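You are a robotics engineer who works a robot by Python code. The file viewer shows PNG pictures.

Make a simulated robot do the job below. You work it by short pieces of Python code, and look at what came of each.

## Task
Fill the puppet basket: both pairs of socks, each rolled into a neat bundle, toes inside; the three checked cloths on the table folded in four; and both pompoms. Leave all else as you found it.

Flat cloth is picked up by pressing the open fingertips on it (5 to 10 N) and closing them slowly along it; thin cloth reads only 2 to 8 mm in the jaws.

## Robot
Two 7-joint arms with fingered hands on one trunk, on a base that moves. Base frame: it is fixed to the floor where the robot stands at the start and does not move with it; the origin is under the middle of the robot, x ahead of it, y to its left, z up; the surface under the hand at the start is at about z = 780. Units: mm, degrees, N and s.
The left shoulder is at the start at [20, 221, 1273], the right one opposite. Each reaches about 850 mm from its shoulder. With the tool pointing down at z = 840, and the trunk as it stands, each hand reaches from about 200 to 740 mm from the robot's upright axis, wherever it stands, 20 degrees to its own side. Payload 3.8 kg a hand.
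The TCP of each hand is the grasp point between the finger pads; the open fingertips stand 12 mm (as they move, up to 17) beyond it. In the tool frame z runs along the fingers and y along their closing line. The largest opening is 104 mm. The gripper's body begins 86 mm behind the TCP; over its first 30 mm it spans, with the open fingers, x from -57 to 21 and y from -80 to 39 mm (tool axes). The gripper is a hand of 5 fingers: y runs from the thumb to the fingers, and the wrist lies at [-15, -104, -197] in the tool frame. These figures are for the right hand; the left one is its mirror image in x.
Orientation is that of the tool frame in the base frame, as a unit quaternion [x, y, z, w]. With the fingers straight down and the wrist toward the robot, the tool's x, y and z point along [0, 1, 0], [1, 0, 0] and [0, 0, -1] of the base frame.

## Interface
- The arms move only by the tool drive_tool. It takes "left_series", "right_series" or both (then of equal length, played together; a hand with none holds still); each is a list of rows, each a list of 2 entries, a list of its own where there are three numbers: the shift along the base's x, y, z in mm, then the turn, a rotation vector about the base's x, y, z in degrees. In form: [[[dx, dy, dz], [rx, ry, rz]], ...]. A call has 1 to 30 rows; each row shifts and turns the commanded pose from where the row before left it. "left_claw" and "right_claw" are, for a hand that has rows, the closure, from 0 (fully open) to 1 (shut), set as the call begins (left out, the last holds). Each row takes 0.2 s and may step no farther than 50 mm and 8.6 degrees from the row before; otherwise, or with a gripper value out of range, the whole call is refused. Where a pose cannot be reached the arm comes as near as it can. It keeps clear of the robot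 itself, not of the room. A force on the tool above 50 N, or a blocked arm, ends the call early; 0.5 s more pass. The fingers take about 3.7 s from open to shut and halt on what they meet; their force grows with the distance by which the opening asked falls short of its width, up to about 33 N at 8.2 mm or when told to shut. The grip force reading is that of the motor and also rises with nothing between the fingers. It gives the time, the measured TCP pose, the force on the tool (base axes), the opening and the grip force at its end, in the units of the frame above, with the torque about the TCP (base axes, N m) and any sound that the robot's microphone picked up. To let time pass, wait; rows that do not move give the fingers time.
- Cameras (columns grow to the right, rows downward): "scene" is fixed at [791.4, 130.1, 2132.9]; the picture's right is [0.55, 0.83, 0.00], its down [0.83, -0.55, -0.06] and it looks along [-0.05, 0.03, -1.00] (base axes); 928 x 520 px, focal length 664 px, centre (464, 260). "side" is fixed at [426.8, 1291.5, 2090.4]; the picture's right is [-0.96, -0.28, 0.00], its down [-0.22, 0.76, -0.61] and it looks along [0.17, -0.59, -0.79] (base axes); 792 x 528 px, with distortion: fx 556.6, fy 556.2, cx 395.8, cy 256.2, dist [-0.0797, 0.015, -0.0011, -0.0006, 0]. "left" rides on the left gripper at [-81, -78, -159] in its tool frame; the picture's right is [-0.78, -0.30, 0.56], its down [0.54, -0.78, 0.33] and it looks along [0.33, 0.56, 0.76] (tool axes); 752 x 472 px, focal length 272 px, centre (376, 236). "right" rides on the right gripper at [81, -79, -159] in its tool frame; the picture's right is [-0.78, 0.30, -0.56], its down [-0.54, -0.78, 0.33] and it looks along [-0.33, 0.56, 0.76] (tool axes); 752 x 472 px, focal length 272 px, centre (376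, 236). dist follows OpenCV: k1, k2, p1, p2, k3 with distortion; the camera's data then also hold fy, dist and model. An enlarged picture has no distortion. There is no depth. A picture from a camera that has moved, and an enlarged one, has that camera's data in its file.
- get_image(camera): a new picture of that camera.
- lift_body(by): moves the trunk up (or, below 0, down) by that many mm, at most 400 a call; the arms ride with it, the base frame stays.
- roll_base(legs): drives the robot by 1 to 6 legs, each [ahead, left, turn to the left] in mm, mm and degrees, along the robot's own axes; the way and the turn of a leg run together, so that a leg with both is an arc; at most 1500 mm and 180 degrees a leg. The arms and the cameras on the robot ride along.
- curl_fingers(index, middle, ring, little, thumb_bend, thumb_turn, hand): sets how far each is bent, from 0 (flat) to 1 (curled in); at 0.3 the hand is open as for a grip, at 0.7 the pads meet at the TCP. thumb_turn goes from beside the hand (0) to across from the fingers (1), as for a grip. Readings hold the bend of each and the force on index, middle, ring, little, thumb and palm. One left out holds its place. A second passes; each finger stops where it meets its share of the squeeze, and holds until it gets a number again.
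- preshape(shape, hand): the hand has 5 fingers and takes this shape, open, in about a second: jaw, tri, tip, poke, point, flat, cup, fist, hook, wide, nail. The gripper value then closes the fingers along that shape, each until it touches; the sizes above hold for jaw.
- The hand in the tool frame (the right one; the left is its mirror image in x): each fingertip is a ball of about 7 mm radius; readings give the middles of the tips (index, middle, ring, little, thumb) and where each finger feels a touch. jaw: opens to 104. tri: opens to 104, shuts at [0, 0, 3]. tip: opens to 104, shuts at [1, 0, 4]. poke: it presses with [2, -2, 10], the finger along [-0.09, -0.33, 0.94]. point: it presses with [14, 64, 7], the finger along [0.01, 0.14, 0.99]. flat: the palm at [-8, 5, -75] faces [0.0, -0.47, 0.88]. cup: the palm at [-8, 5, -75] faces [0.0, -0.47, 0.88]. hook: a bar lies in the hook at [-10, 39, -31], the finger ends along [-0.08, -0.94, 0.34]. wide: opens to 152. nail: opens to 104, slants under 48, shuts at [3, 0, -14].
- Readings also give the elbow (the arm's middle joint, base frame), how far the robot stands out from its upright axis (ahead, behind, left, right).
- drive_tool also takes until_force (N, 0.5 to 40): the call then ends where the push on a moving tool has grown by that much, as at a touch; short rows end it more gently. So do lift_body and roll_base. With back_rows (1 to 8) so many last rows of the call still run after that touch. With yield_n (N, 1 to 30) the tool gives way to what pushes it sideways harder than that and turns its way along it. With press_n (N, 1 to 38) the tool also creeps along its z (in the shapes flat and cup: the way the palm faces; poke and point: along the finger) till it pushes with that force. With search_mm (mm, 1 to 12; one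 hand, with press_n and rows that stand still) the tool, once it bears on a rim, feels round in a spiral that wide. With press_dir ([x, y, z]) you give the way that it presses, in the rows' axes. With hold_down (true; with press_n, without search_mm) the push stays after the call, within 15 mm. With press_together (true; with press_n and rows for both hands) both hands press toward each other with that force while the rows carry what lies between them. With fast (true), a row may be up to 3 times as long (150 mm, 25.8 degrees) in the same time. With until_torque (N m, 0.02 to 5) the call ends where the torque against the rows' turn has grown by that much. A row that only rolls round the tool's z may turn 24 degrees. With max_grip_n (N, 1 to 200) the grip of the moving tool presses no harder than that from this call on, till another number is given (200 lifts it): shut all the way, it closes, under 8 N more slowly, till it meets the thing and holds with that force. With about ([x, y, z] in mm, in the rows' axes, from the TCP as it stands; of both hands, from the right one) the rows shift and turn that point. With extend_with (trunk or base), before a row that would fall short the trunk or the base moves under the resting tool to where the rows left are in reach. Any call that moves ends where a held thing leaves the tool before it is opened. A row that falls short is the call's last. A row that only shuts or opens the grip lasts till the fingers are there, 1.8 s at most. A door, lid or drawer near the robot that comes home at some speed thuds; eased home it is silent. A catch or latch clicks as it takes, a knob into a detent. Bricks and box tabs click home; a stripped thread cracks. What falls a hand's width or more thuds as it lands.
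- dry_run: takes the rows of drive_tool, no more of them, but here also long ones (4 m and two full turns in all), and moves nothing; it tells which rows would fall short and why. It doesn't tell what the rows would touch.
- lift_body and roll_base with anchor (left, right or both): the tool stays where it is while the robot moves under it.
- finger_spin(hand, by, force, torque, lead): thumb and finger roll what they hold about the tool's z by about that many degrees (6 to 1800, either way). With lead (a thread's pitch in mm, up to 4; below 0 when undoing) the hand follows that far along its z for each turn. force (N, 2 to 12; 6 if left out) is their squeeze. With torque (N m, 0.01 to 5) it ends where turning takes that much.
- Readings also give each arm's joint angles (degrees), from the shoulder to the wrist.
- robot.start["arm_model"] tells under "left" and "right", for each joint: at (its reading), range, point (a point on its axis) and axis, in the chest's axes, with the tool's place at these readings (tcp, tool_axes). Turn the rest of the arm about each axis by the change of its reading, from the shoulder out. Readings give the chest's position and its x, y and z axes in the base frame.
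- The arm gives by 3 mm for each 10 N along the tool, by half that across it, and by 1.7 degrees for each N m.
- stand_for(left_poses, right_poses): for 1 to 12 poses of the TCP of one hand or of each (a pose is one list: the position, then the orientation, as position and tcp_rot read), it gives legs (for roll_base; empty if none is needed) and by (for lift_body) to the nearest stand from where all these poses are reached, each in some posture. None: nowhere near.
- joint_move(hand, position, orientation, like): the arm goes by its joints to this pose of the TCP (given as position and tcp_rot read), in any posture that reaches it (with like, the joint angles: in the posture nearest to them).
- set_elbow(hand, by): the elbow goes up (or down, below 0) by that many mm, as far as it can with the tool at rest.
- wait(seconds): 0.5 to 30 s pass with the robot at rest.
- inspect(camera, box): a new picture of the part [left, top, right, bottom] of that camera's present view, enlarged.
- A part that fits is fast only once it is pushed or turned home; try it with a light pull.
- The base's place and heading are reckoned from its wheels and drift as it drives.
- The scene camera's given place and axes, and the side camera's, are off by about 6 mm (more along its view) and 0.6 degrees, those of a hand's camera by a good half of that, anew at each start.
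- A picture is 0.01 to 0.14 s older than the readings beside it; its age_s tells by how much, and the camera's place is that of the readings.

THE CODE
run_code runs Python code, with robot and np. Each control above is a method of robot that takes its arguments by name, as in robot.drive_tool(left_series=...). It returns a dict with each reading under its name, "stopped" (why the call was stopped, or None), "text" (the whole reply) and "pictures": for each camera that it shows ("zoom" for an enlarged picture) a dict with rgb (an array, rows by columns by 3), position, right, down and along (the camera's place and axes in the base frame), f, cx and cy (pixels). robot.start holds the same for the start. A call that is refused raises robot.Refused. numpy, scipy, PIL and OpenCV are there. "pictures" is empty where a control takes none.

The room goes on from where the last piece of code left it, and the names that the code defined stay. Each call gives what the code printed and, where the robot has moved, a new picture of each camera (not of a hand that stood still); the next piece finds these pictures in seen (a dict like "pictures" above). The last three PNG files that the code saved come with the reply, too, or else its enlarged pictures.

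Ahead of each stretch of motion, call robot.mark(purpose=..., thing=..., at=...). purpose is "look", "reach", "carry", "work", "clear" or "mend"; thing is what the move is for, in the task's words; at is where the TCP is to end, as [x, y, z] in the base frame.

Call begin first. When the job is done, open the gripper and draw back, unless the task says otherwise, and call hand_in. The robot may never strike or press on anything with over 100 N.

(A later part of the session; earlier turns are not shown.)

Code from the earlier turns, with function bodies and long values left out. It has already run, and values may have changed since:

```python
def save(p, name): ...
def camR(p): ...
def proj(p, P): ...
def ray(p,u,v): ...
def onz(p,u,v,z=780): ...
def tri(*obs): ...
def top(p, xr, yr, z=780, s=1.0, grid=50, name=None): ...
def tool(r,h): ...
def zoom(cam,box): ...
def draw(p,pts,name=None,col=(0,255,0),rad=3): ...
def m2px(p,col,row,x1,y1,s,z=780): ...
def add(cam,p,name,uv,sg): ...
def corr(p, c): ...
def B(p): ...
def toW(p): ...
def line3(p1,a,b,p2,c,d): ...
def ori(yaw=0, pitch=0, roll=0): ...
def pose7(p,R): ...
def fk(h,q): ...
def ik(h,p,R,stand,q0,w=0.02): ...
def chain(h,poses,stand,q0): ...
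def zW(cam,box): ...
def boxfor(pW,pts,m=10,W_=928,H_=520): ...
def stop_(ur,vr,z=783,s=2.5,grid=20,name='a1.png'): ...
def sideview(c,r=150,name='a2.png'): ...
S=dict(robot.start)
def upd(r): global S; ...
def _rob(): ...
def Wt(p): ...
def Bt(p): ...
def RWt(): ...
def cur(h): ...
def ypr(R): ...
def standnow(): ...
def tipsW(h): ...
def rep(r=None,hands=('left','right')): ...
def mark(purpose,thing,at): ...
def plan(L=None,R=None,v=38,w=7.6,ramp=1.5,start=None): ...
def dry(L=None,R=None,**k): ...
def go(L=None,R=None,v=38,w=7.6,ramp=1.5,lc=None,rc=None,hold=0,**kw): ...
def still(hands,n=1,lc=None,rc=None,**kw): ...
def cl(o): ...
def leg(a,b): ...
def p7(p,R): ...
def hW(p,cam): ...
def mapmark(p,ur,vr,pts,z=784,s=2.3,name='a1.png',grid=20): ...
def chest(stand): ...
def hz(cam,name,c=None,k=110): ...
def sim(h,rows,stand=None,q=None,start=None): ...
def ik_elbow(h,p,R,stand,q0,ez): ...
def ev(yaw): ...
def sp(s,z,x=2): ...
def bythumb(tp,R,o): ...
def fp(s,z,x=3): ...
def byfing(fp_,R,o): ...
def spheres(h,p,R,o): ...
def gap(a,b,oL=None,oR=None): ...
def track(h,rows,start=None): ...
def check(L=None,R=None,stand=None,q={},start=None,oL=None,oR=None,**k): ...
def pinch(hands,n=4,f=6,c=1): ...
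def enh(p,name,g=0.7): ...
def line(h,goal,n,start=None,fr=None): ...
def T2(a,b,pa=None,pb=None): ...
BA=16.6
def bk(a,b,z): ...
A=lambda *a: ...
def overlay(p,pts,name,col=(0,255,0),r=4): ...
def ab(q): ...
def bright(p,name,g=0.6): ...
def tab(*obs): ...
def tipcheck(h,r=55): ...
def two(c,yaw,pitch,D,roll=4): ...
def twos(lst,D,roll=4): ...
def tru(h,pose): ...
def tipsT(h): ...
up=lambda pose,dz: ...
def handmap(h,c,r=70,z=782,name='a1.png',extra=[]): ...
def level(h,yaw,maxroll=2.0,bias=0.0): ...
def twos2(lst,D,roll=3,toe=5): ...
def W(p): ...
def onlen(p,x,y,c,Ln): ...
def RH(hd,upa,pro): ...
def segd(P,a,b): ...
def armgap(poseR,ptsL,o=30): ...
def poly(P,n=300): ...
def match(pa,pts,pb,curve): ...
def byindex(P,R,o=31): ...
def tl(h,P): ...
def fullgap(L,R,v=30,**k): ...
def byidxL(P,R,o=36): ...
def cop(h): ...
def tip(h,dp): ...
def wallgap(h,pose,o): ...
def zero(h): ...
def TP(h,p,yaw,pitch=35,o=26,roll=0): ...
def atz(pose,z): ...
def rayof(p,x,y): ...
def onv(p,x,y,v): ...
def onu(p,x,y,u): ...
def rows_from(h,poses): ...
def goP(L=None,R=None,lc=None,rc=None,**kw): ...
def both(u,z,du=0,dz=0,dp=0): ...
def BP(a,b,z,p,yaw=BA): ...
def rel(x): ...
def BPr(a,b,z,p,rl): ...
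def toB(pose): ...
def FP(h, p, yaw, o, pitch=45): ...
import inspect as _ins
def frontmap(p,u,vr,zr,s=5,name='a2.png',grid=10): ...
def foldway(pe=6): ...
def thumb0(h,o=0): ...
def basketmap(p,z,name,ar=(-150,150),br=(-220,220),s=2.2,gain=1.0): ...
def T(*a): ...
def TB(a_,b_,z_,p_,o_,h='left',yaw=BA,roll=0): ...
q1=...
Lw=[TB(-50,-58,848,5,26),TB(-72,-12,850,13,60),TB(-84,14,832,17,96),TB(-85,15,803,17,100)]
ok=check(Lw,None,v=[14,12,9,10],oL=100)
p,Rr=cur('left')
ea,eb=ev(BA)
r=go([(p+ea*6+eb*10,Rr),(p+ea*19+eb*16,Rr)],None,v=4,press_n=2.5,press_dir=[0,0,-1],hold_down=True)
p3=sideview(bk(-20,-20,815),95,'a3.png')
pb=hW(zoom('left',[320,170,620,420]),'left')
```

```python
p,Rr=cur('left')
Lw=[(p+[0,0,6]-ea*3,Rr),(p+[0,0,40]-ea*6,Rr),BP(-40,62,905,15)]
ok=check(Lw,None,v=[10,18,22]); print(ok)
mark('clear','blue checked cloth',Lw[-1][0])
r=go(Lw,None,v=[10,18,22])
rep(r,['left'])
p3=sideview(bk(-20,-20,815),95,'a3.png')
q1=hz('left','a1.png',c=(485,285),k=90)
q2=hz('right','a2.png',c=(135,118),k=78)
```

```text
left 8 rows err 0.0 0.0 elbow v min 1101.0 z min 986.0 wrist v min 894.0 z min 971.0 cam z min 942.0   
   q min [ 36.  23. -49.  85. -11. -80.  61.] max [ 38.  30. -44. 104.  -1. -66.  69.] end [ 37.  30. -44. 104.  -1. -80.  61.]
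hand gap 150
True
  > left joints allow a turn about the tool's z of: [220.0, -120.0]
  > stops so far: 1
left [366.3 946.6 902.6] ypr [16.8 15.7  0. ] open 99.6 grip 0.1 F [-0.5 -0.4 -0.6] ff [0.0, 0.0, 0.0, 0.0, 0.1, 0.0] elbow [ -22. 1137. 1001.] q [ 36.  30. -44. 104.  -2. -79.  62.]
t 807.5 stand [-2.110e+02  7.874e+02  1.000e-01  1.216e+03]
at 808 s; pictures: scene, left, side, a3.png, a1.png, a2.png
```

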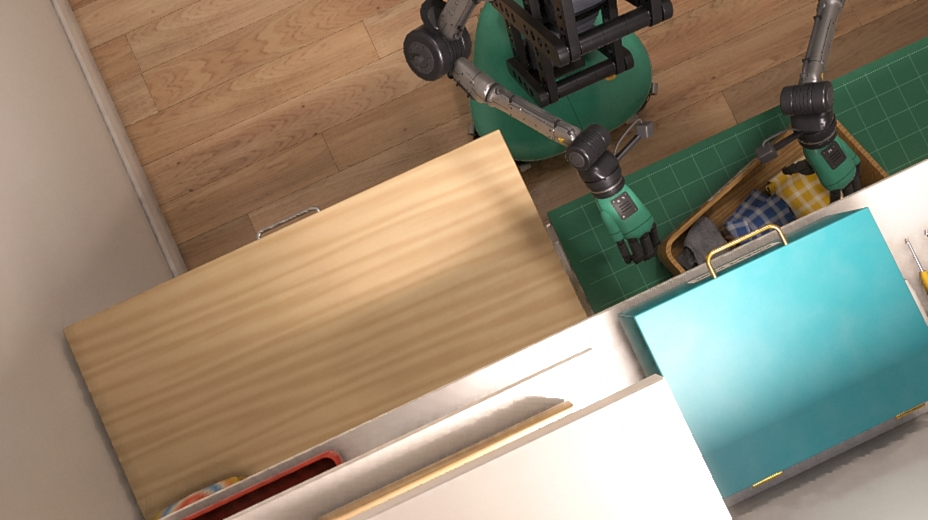

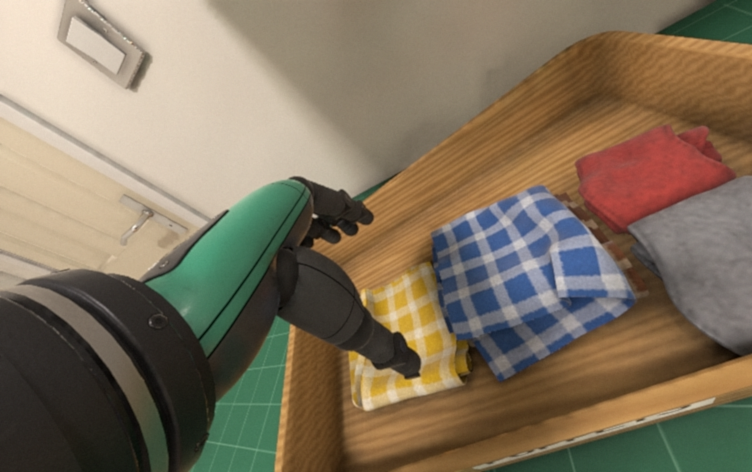

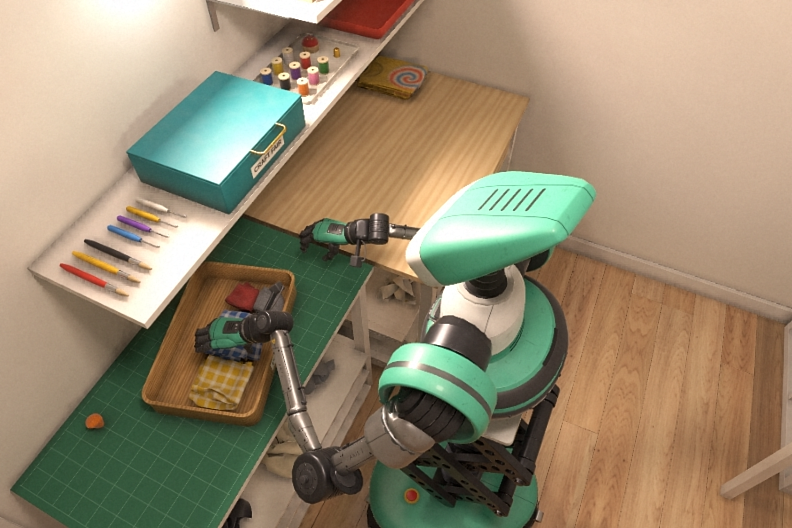

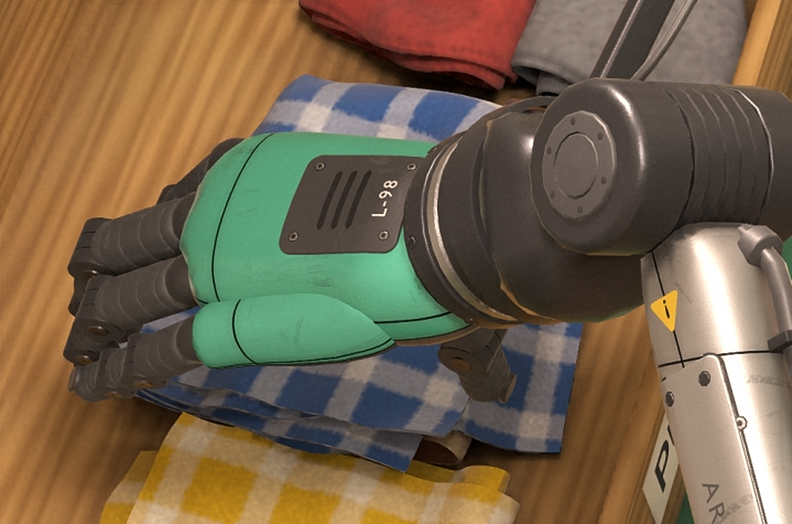

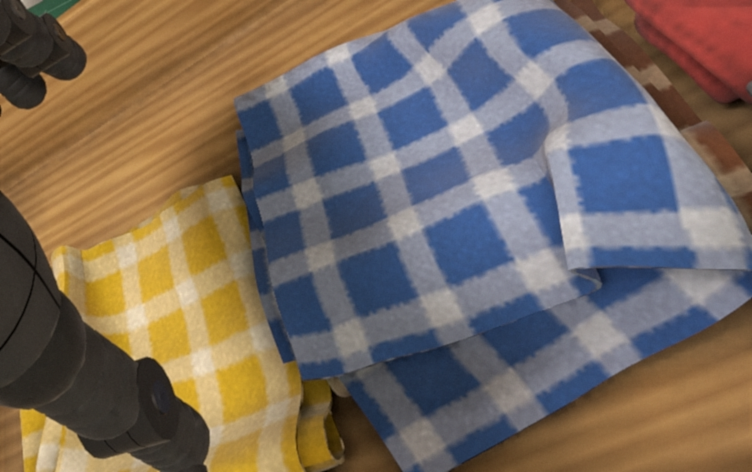

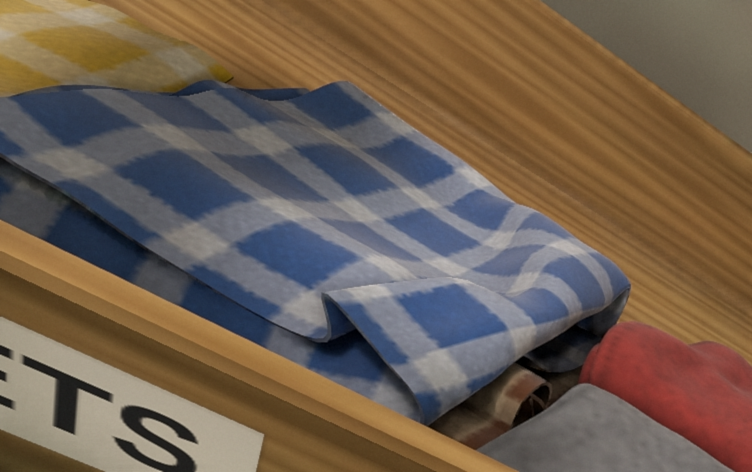

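```python
mark('reach','blue checked cloth',bk(-79,3,800))
r=upd(robot.preshape(shape='tip',hand='left'))
rep(r,['left']); p,Rr=cur('left'); print(np.array(S['left_fingertips']).round())
pb=hW(robot.get_image(camera='left')['pictures']['left'],'left'); save(pb,'a1.png')
basketmap(pb,790,'a2.png',(-130,80),(-120,90),4.5)
p3=sideview(bk(-20,20,860),130,'a3.png')
```

```text
> stops so far: 1
left [366.7 946.2 902.7] ypr [16.8 15.5  0. ] open 92.3 grip 0.1 F [-0.3 -0.5 -0.5] ff [0.0, 0.1, 0.1, 0.0, 0.2, 0.0] elbow [ -21. 1136. 1001.] q [ 36.  30. -44. 104.  -2. -79.  62.]
t 808.4 stand [-2.110e+02  7.874e+02  1.000e-01  1.216e+03]
[[  0.  59.   1.]
 [  9.  -3. -41.]
 [ 25.  -6. -53.]
 [ 36.  -9. -56.]
 [ -0. -59.   2.]]
at 809 s; pictures: scene, left, side, a1.png, a2.png, a3.png
```

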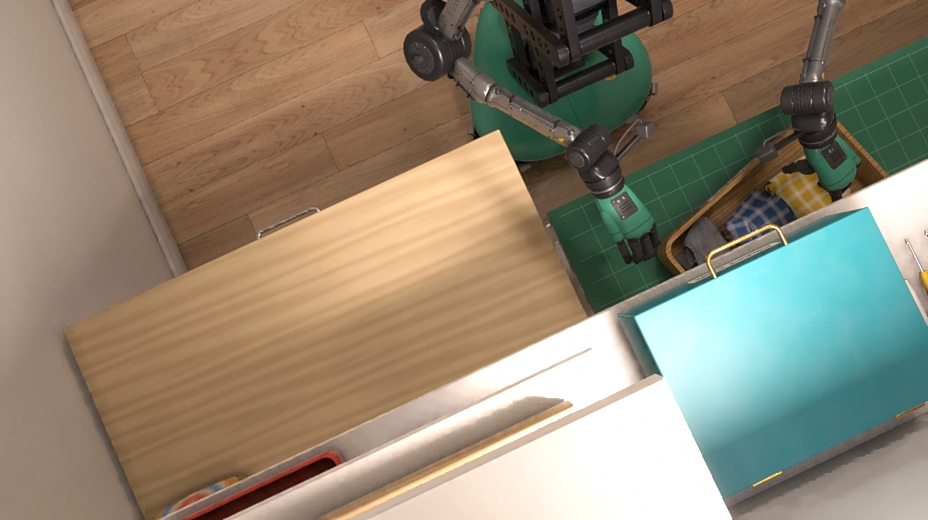

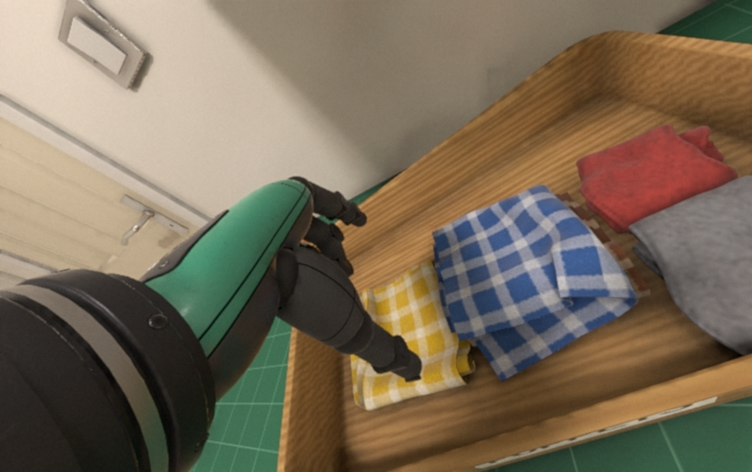

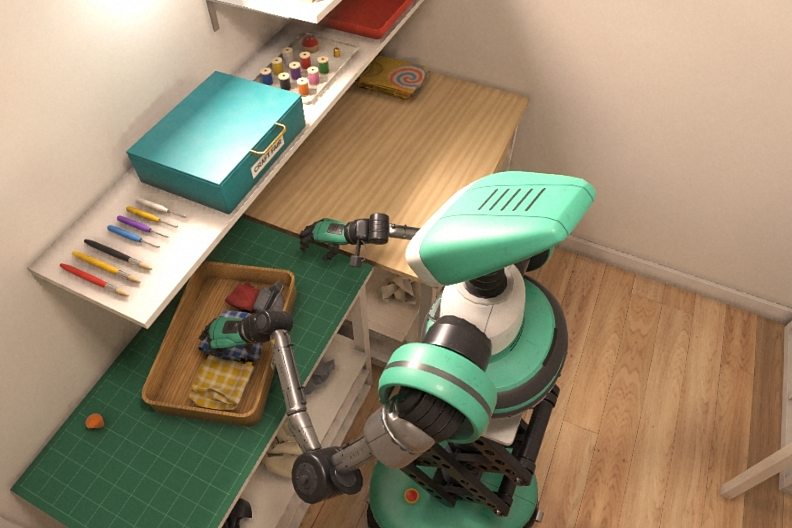

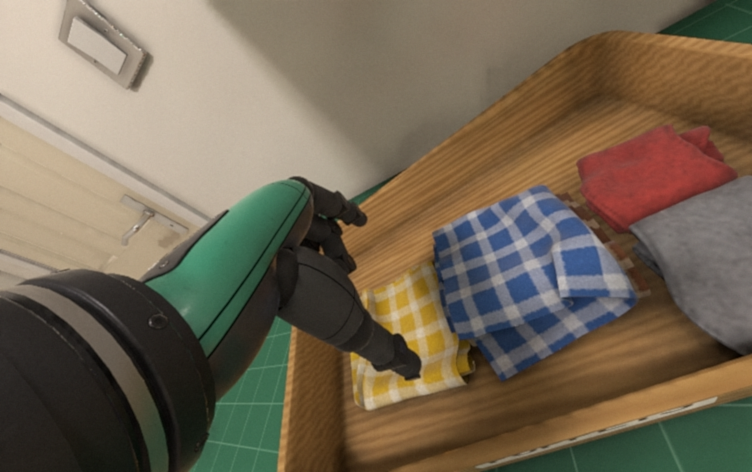

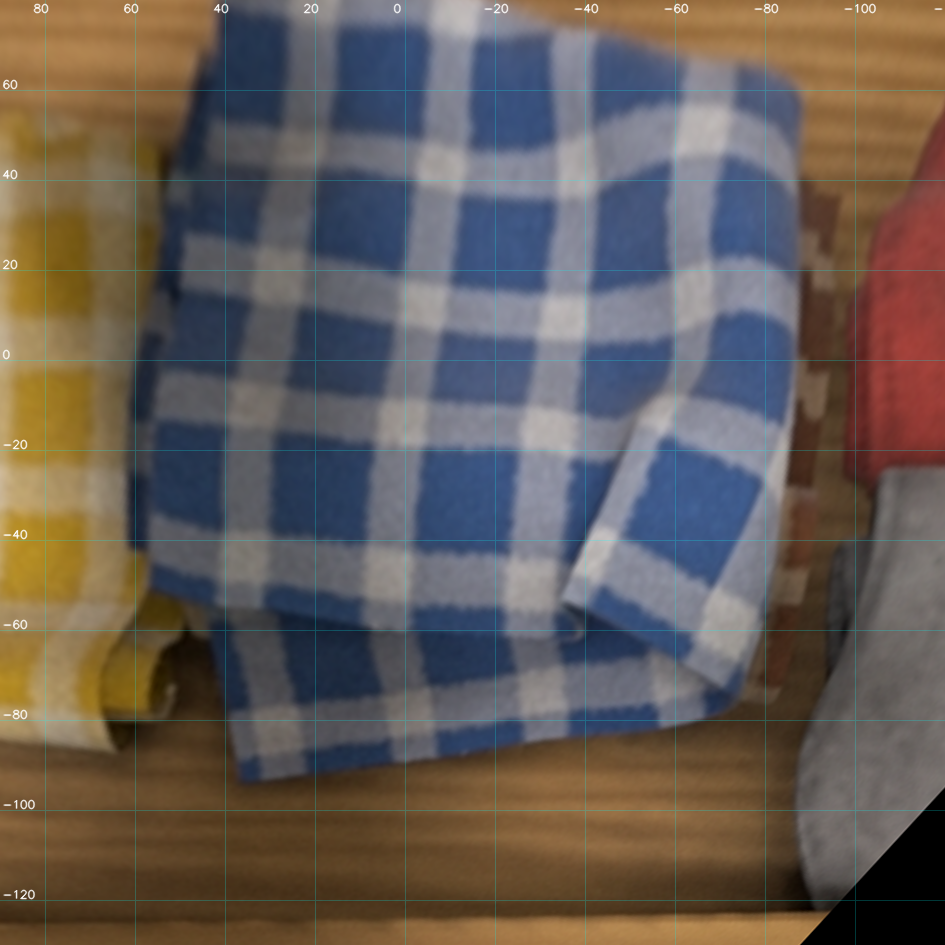

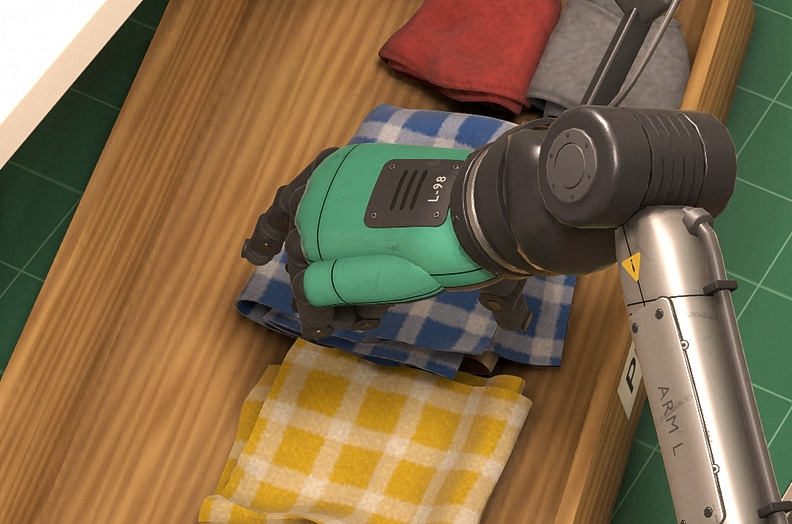

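```python
yw=-66
def BY(a_,b_,z_,yaw,p_=0,roll=0): return (np.array(bk(a_,b_,z_),float),ori(yaw,p_,roll))
Lw=[BY(-62,32,885,-28,7),BY(-80,6,850,yw,0),BY(-82,4,822,yw,0)]
print([wallgap('left',w_,o_) for w_,o_ in zip(Lw,(70,40,36))], wallgap('left',BY(-82,4,795,yw,0),36))
ok=check(Lw,None,oL=60); print(ok)
if ok:
    r=go(Lw,None,v=[20,20,12],lc=cl(36))
    rep(r,['left']); print([ab(t) for t in tipsT('left')], np.array(S['left_fingertips']).round())
    q1=hz('left','a1.png',c=(400,290),k=100)
    basketmap(q1,788,'a2.png',(-130,0),(-80,80),6)
    p3=sideview(bk(-50,0,815),95,'a3.png')
```

```text
[37, 38, 32] 26
left 14 rows err 0.0 0.0 elbow v min 1134.0 z min 1002.0 wrist v min 920.0 z min 1019.0 cam z min 981.0   
   q min [ 36.  30. -52.  75.  -0. -78. -40.] max [ 50.  40. -44. 105.  74. -55.  60.] end [ 49.  30. -52.  75.  73. -60. -40.]
hand gap 152
True
  > left joints allow a turn about the tool's z of: [50.0, -180.0]
  > stops so far: 1
left [341.6 878.  822.1] ypr [-66.1   0.2  -0.1] open 35.7 grip 0.2 F [ 0.3  0.2 -0.1] ff [0.1, 0.1, 0.1, 0.0, 0.0, 0.1] elbow [  23. 1136. 1042.] q [ 50.  31. -54.  76.  75. -59. -40.]
t 814.7 stand [-2.1090e+02  7.8740e+02  1.0000e-01  1.2155e+03]
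[array([-80., -21., 818.]), array([-74.,   9., 868.]), array([-59.,  15., 877.]), array([-47.,  17., 884.]), array([-86.,  30., 819.])] [[ -0.  25.   4.]
 [  9.  -4. -46.]
 [ 25.  -8. -55.]
 [ 37.  -8. -62.]
 [ -0. -26.   3.]]
at 815 s; pictures: scene, left, side, a1.png, a2.png, a3.png
```

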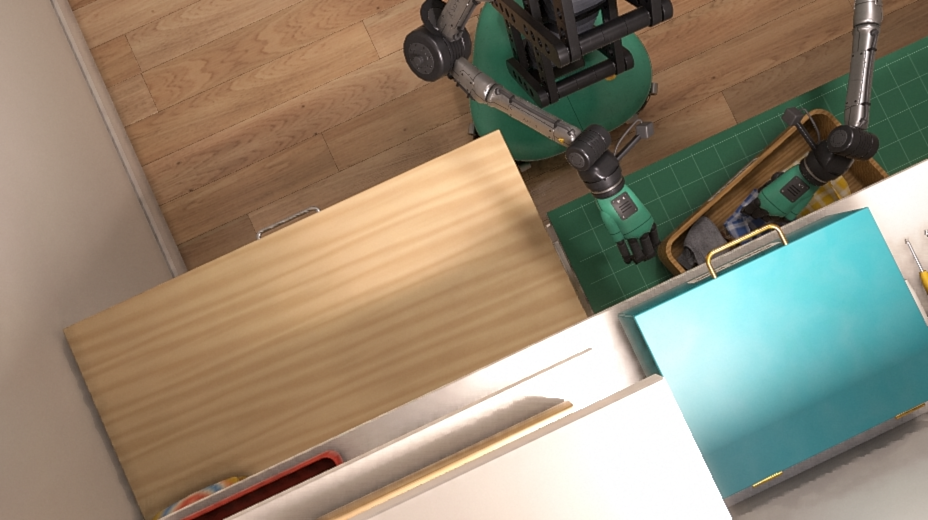

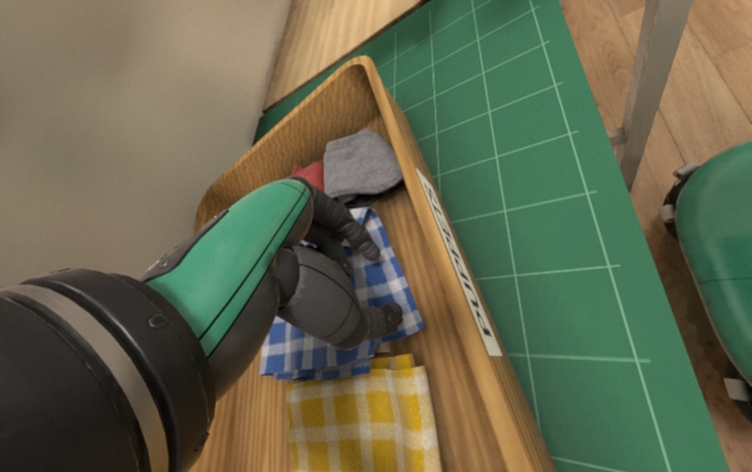

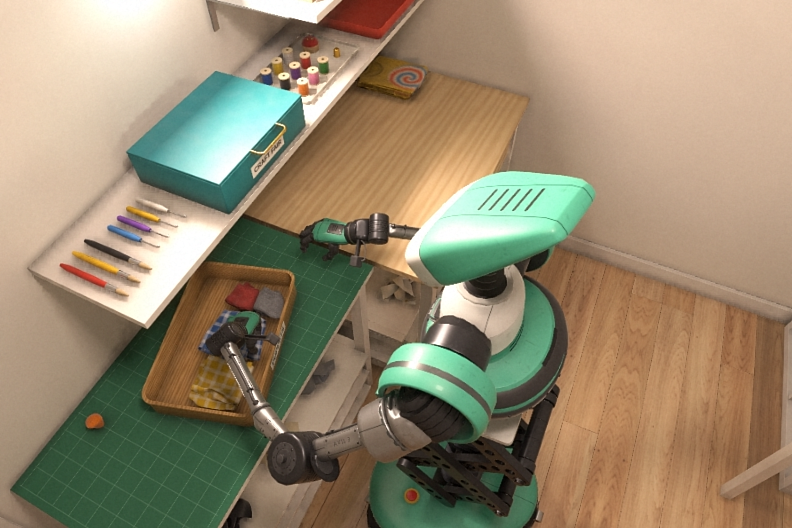

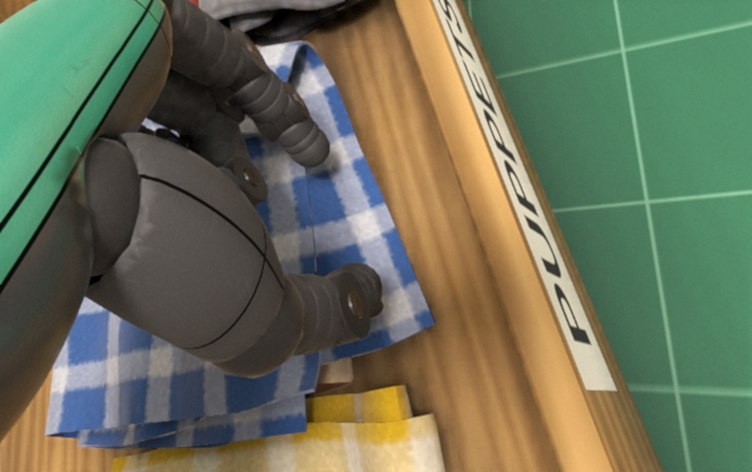

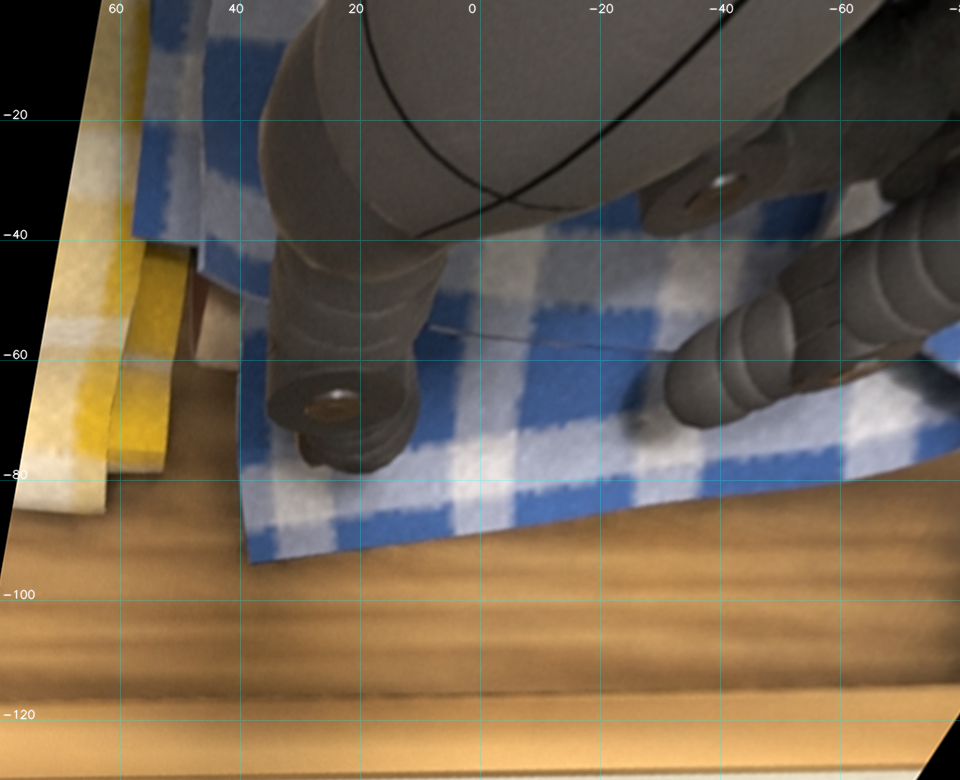

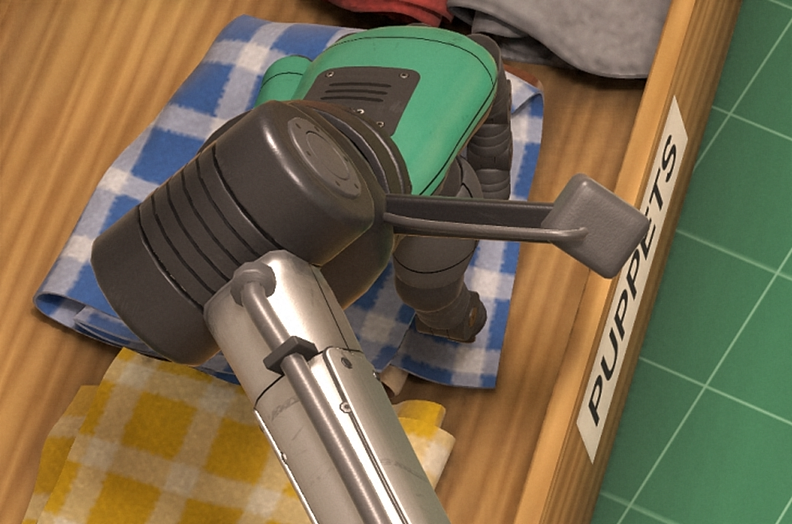

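```python
r=go([BY(-80,2,799,yw,0)],None,v=10)
zero('left')
r=still(['left'],4,press_n=4,press_dir=[0,0,-1],hold_down=True)
cop('left'); print([ab(t) for t in tipsT('left')][::4])
q0=hz('left','a1.png',c=(400,290),k=75)
```

```text
left F [0.5 0.3 3.5] T [-0.1   0.01 -0.03] cop u,v -4 -30 tips z [791.3 842.1 851.  857.9 792.2]
[array([-76., -23., 791.]), array([-83.,  28., 792.])]
at 817 s; pictures: scene, left, side, a1.png
```

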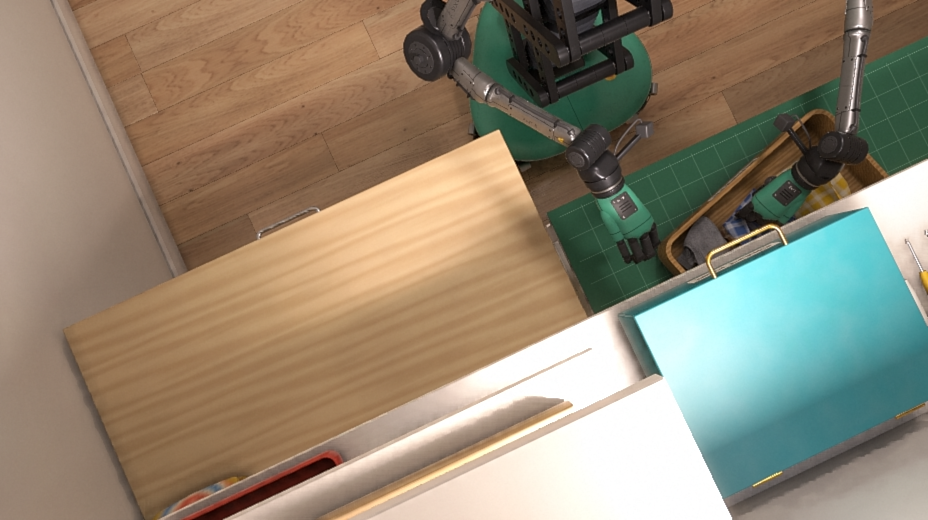

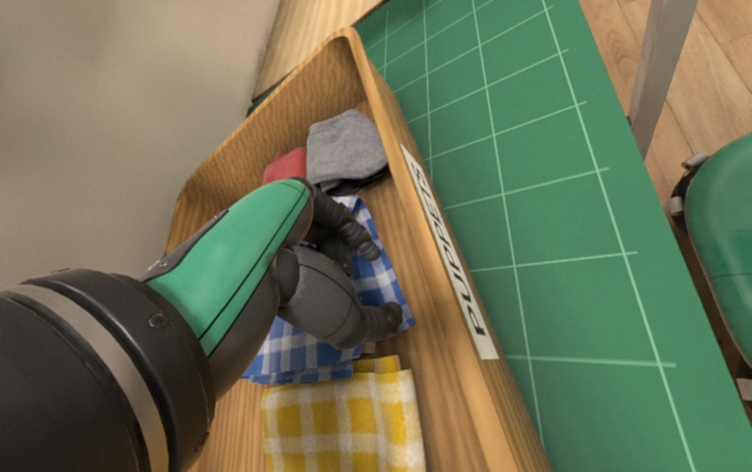

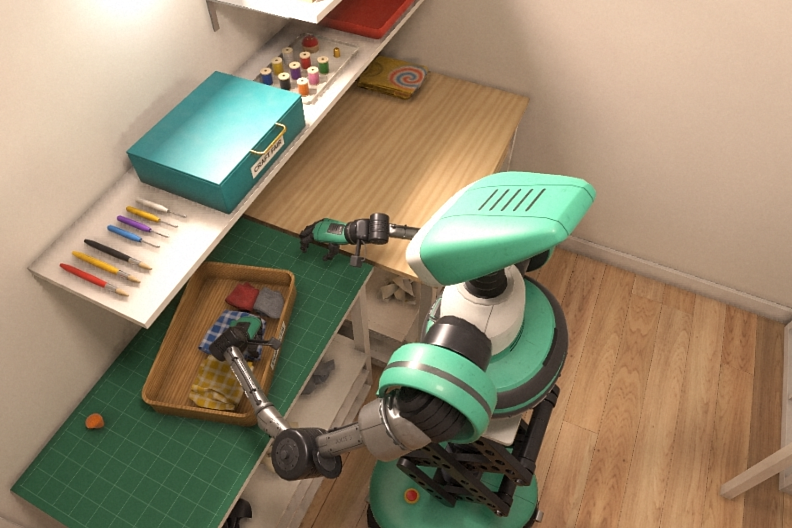

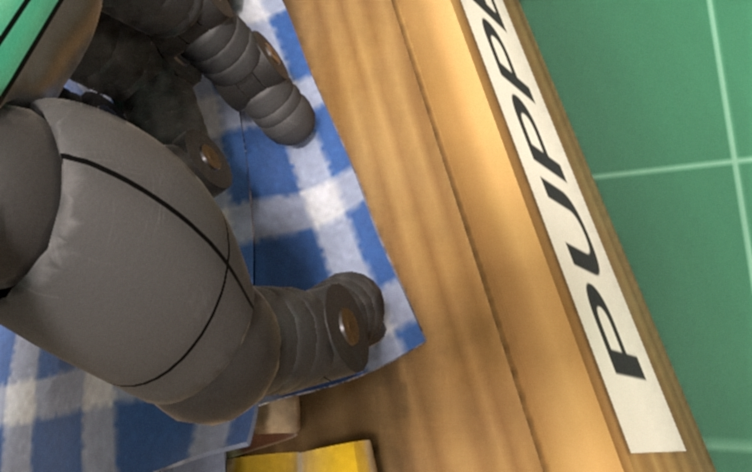

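```python
p,Rr=cur('left')
r=goP([(p,ori(yw,1,0)),(p,ori(yw,2,0)),(p,ori(yw,2,0)),(p,ori(yw,2,0))],None,press_n=5,press_dir=[0,0,-1],hold_down=True)
cop('left')
p,Rr=cur('left'); yv=Rr.apply([0,1,0]); yv[2]=0
mark('work','blue checked cloth',bk(-62,26,820))
Lw=[(p-yv*d,Rr) for d in(1,3,5.5,8,10.5,13,15,16,16,16,16)]
r=goP(Lw,None,lc=1,max_grip_n=8,press_n=5,press_dir=[0,0,-1])
rep(r,['left']); print([ab(t) for t in tipsT('left')][::4])
q0=hz('left','a1.png',c=(390,280),k=85)
p3=sideview(bk(-50,0,815),95,'a3.png')
```

```text
left F [0.6 0.5 5.5] T [ 0.12  0.07 -0.03] cop u,v -12 22 tips z [793.2 843.  851.7 858.4 792.7]
  > left joints allow a turn about the tool's z of: [50.0, -180.0]
  > stops so far: 1
left [339.1 890.5 796.7] ypr [-66.1   1.9  -0.3] open 0.0 grip 8.0 F [ 0.6 -0.2  5. ] ff [0.0, 0.0, 0.0, 0.0, 0.0, 0.0] elbow [  14. 1139. 1033.] q [ 47.  32. -52.  73.  78. -56. -46.]
t 820.7 stand [-2.1100e+02  7.8740e+02  1.0000e-01  1.2154e+03]
[array([-82.,  10., 793.]), array([-83.,  23., 793.])]
at 821 s; pictures: scene, left, side, a1.png, a3.png
```

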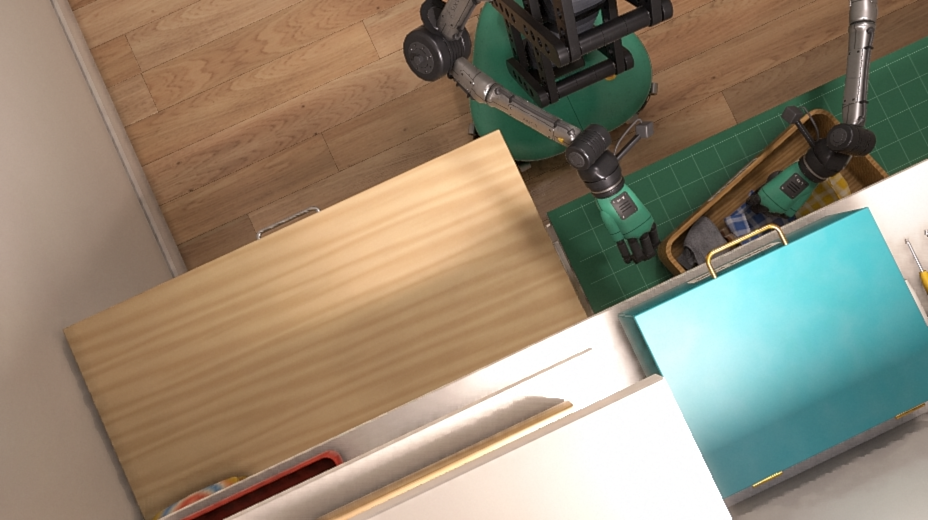

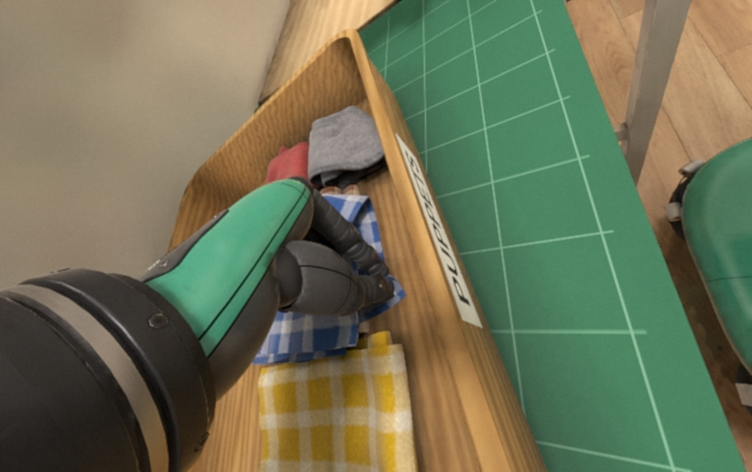

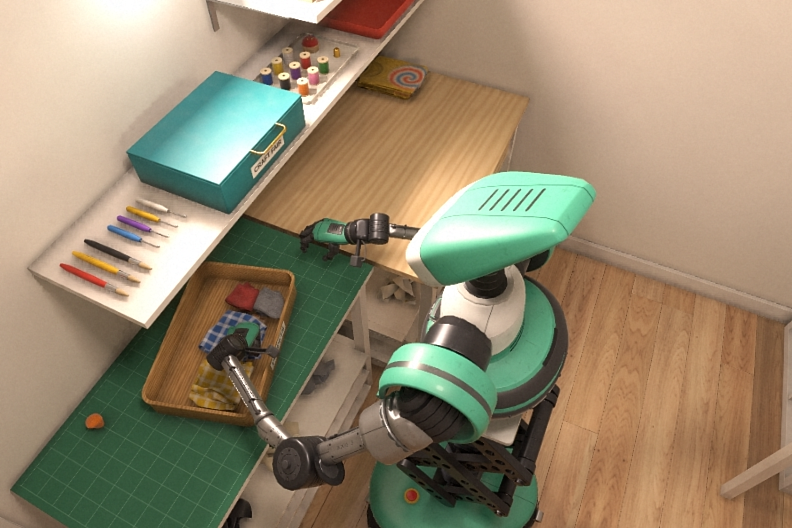

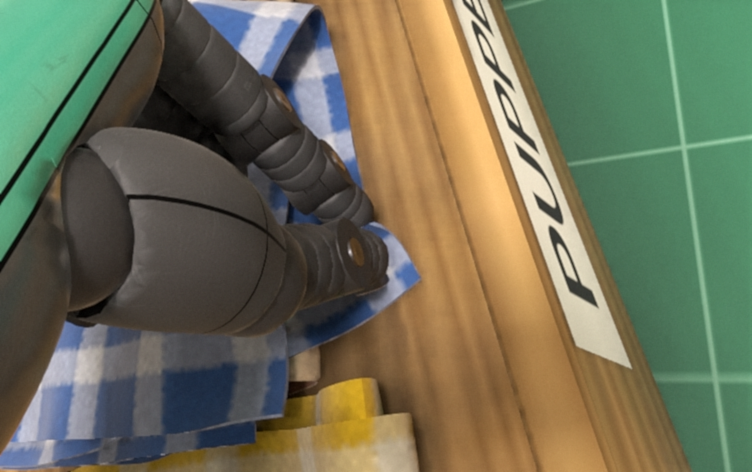

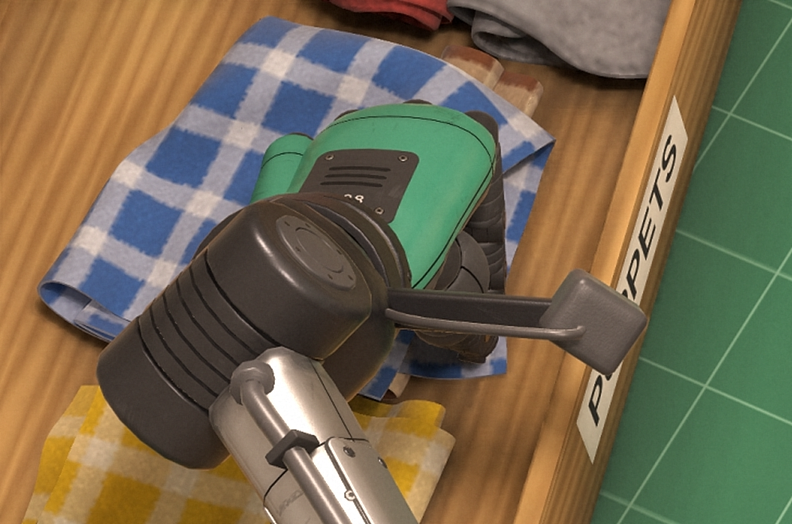

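```python
p,Rr=cur('left')
Lw=[(p+ea*2+[0,0,10],Rr),(p+ea*9+eb*3+[0,0,24],Rr),(p+ea*26+eb*7+[0,0,27],Rr)]
r=go(Lw,None,v=6)
rep(r,['left']); print([ab(t) for t in tipsT('left')][::4])
q0=hz('left','a1.png',c=(380,290),k=100)
p3=sideview(bk(-30,0,815),95,'a3.png')
q2=hz('right','a2.png',c=(125,110),k=78)
```

```text
> left joints allow a turn about the tool's z of: [40.0, -170.0]
  > stops so far: 1
left [361.4 906.4 820.7] ypr [-66.    1.7  -0.5] open 0.0 grip 7.7 F [ 0.2  0.1 -0.2] ff [0.0, 0.0, 0.1, 0.0, 0.0, 0.0] elbow [  27. 1135. 1045.] q [ 51.  31. -50.  69.  80. -60. -48.]
t 822.9 stand [-2.1100e+02  7.8740e+02  1.0000e-01  1.2154e+03]
[array([-56.,  19., 817.]), array([-57.,  32., 817.])]
at 823 s; pictures: scene, left, side, a1.png, a3.png, a2.png
```

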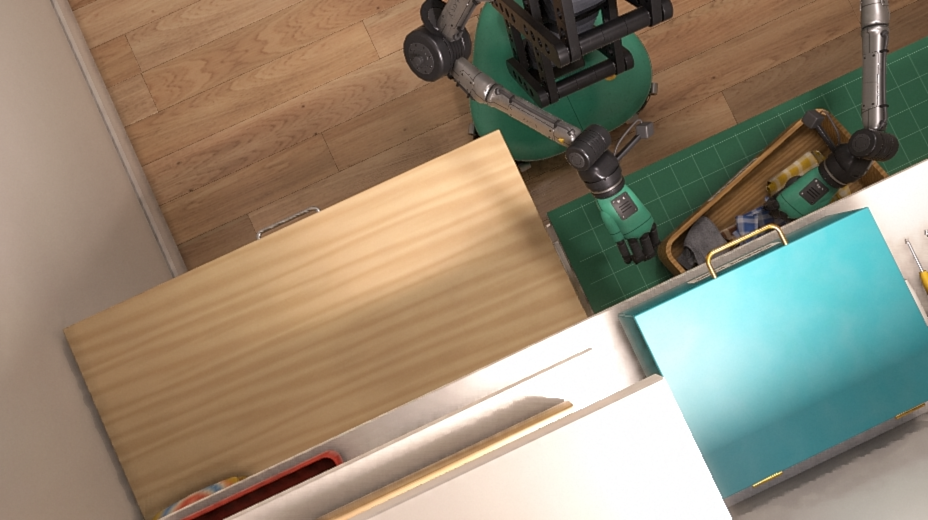

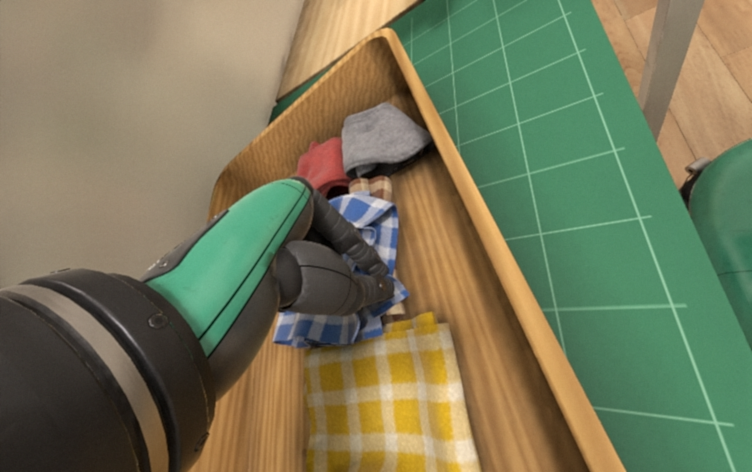

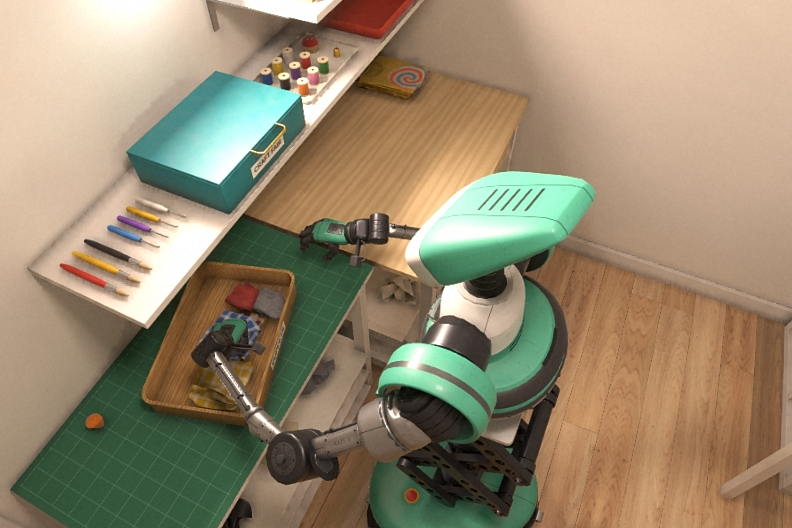

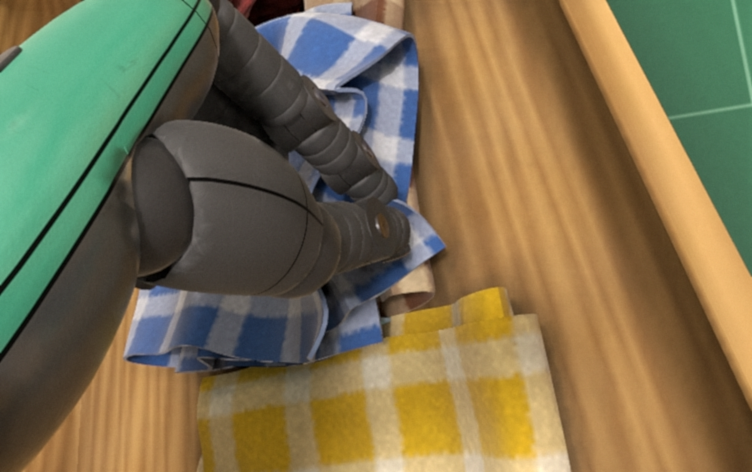

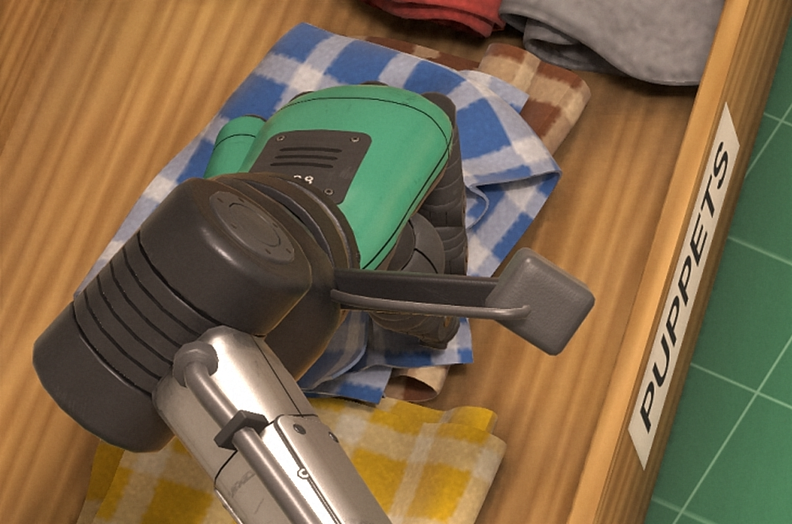

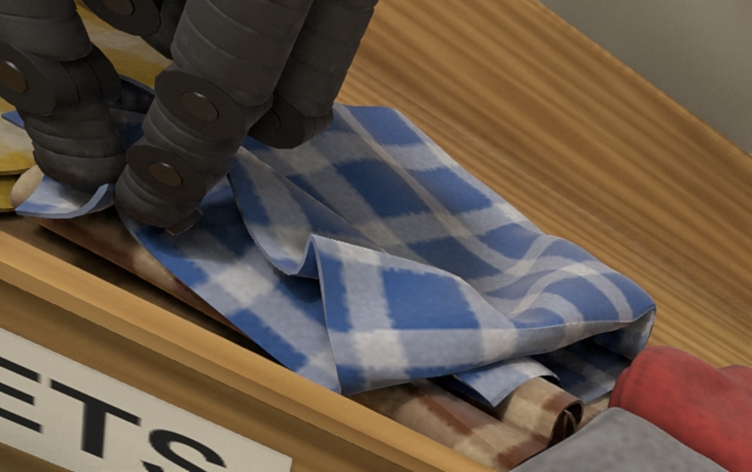

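```python
print('I corner',T((q0,445,245),(p3,472,363)),T((q0,445,245),(q2,17,212)))
print('low corner',T((q0,383,341),(p3,379,403)))
print('O corner',T((q0,315,360),(p3,300,388)), ab(onz(q0,315,360,820)))
print('fold near end',T((p3,560,172),(q2,342,393)))
print('low fold corner',T((p3,530,97),(q2,494,404)))
print('spine left',ab(onz(q0,125,358,805)),'inner spine',ab(onz(q0,168,366,803)))
basketmap(q0,812,'a1.png',(-110,100),(-90,90),4.5)
```

```text
I corner (array([-71.,  40., 817.]), array([4.5, 4.5])) (array([-66.,  35., 798.]), array([0.9, 0.9]))
low corner (array([-42.,  58., 813.]), array([5., 5.]))
O corner (array([ -9.,  53., 803.]), array([5.9, 5.9])) [-27.  62. 820.]
fold near end (array([-75., -45., 805.]), array([3.7, 3.7]))
low fold corner (array([-56., -72., 811.]), array([2.4, 2.4]))
spine left [ 78.  34. 805.] inner spine [ 55.  42. 803.]
at 823 s; pictures: a1.png
```

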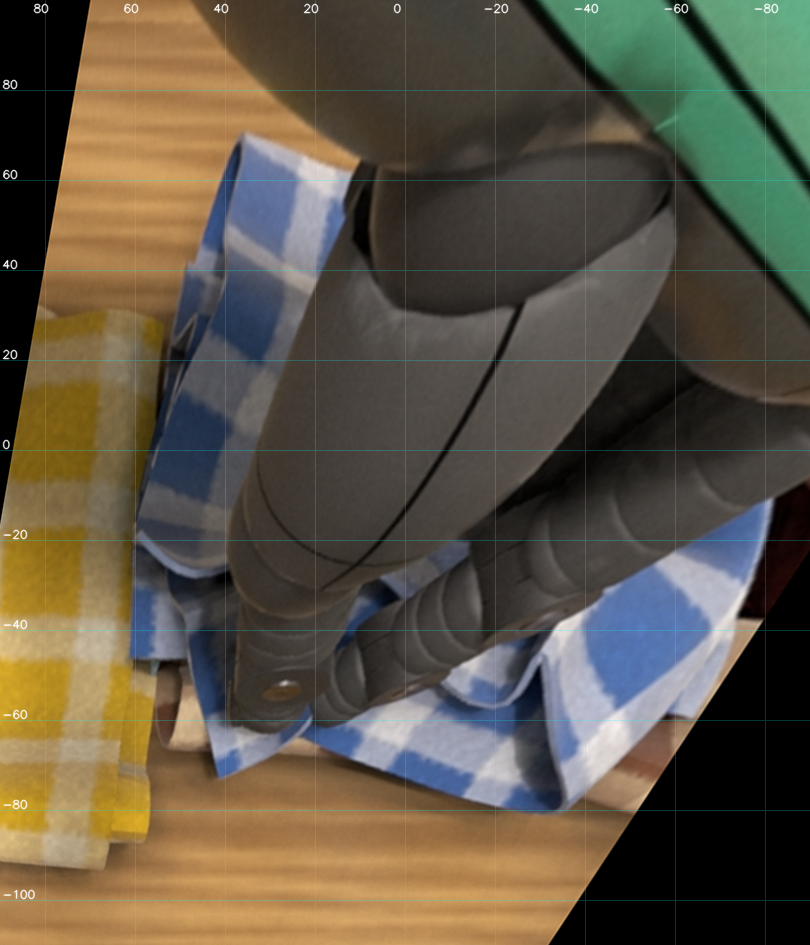

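```python
p,Rr=cur('left'); yv=Rr.apply([0,1,0]); yv[2]=0; Rn=ori(yw,0,0)
r=go([(p-ea*2+eb*4+[0,0,-9],Rn)],None,v=6)
print(RWt().apply(S['left_ft_force']).round(1))
p,Rr=cur('left')
Lw=[(p+yv*d-ea*0.25*d,Rn) for d in(0,1,2.5,4,6,8,10,11.5,12,12)]
mark('clear','blue checked cloth',bk(-50,30,890))
r=goP(Lw,None,lc=cl(42),max_grip_n=200)
rep(r,['left']); print([ab(t) for t in tipsT('left')][::4])
q0=hz('left','a1.png',c=(380,290),k=100)
p3=sideview(bk(-30,0,815),95,'a3.png')
q2=hz('right','a2.png',c=(125,110),k=78)
```

```text
[0.2 0.3 0.1]
  > left joints allow a turn about the tool's z of: [40.0, -170.0]
  > stops so far: 1
left [359.5 898.  811.8] ypr [-66.   -0.3   0. ] open 41.8 grip 0.2 F [0.3 0.2 0. ] ff [0.1, 0.0, 0.1, 0.1, 0.0, 0.0] elbow [  30. 1128. 1043.] q [ 51.  29. -52.  68.  77. -60. -46.]
t 826.1 stand [-2.1100e+02  7.8740e+02  1.0000e-01  1.2154e+03]
[array([-56., -10., 807.]), array([-64.,  47., 809.])]
at 826 s; pictures: scene, left, side, a1.png, a3.png, a2.png
```

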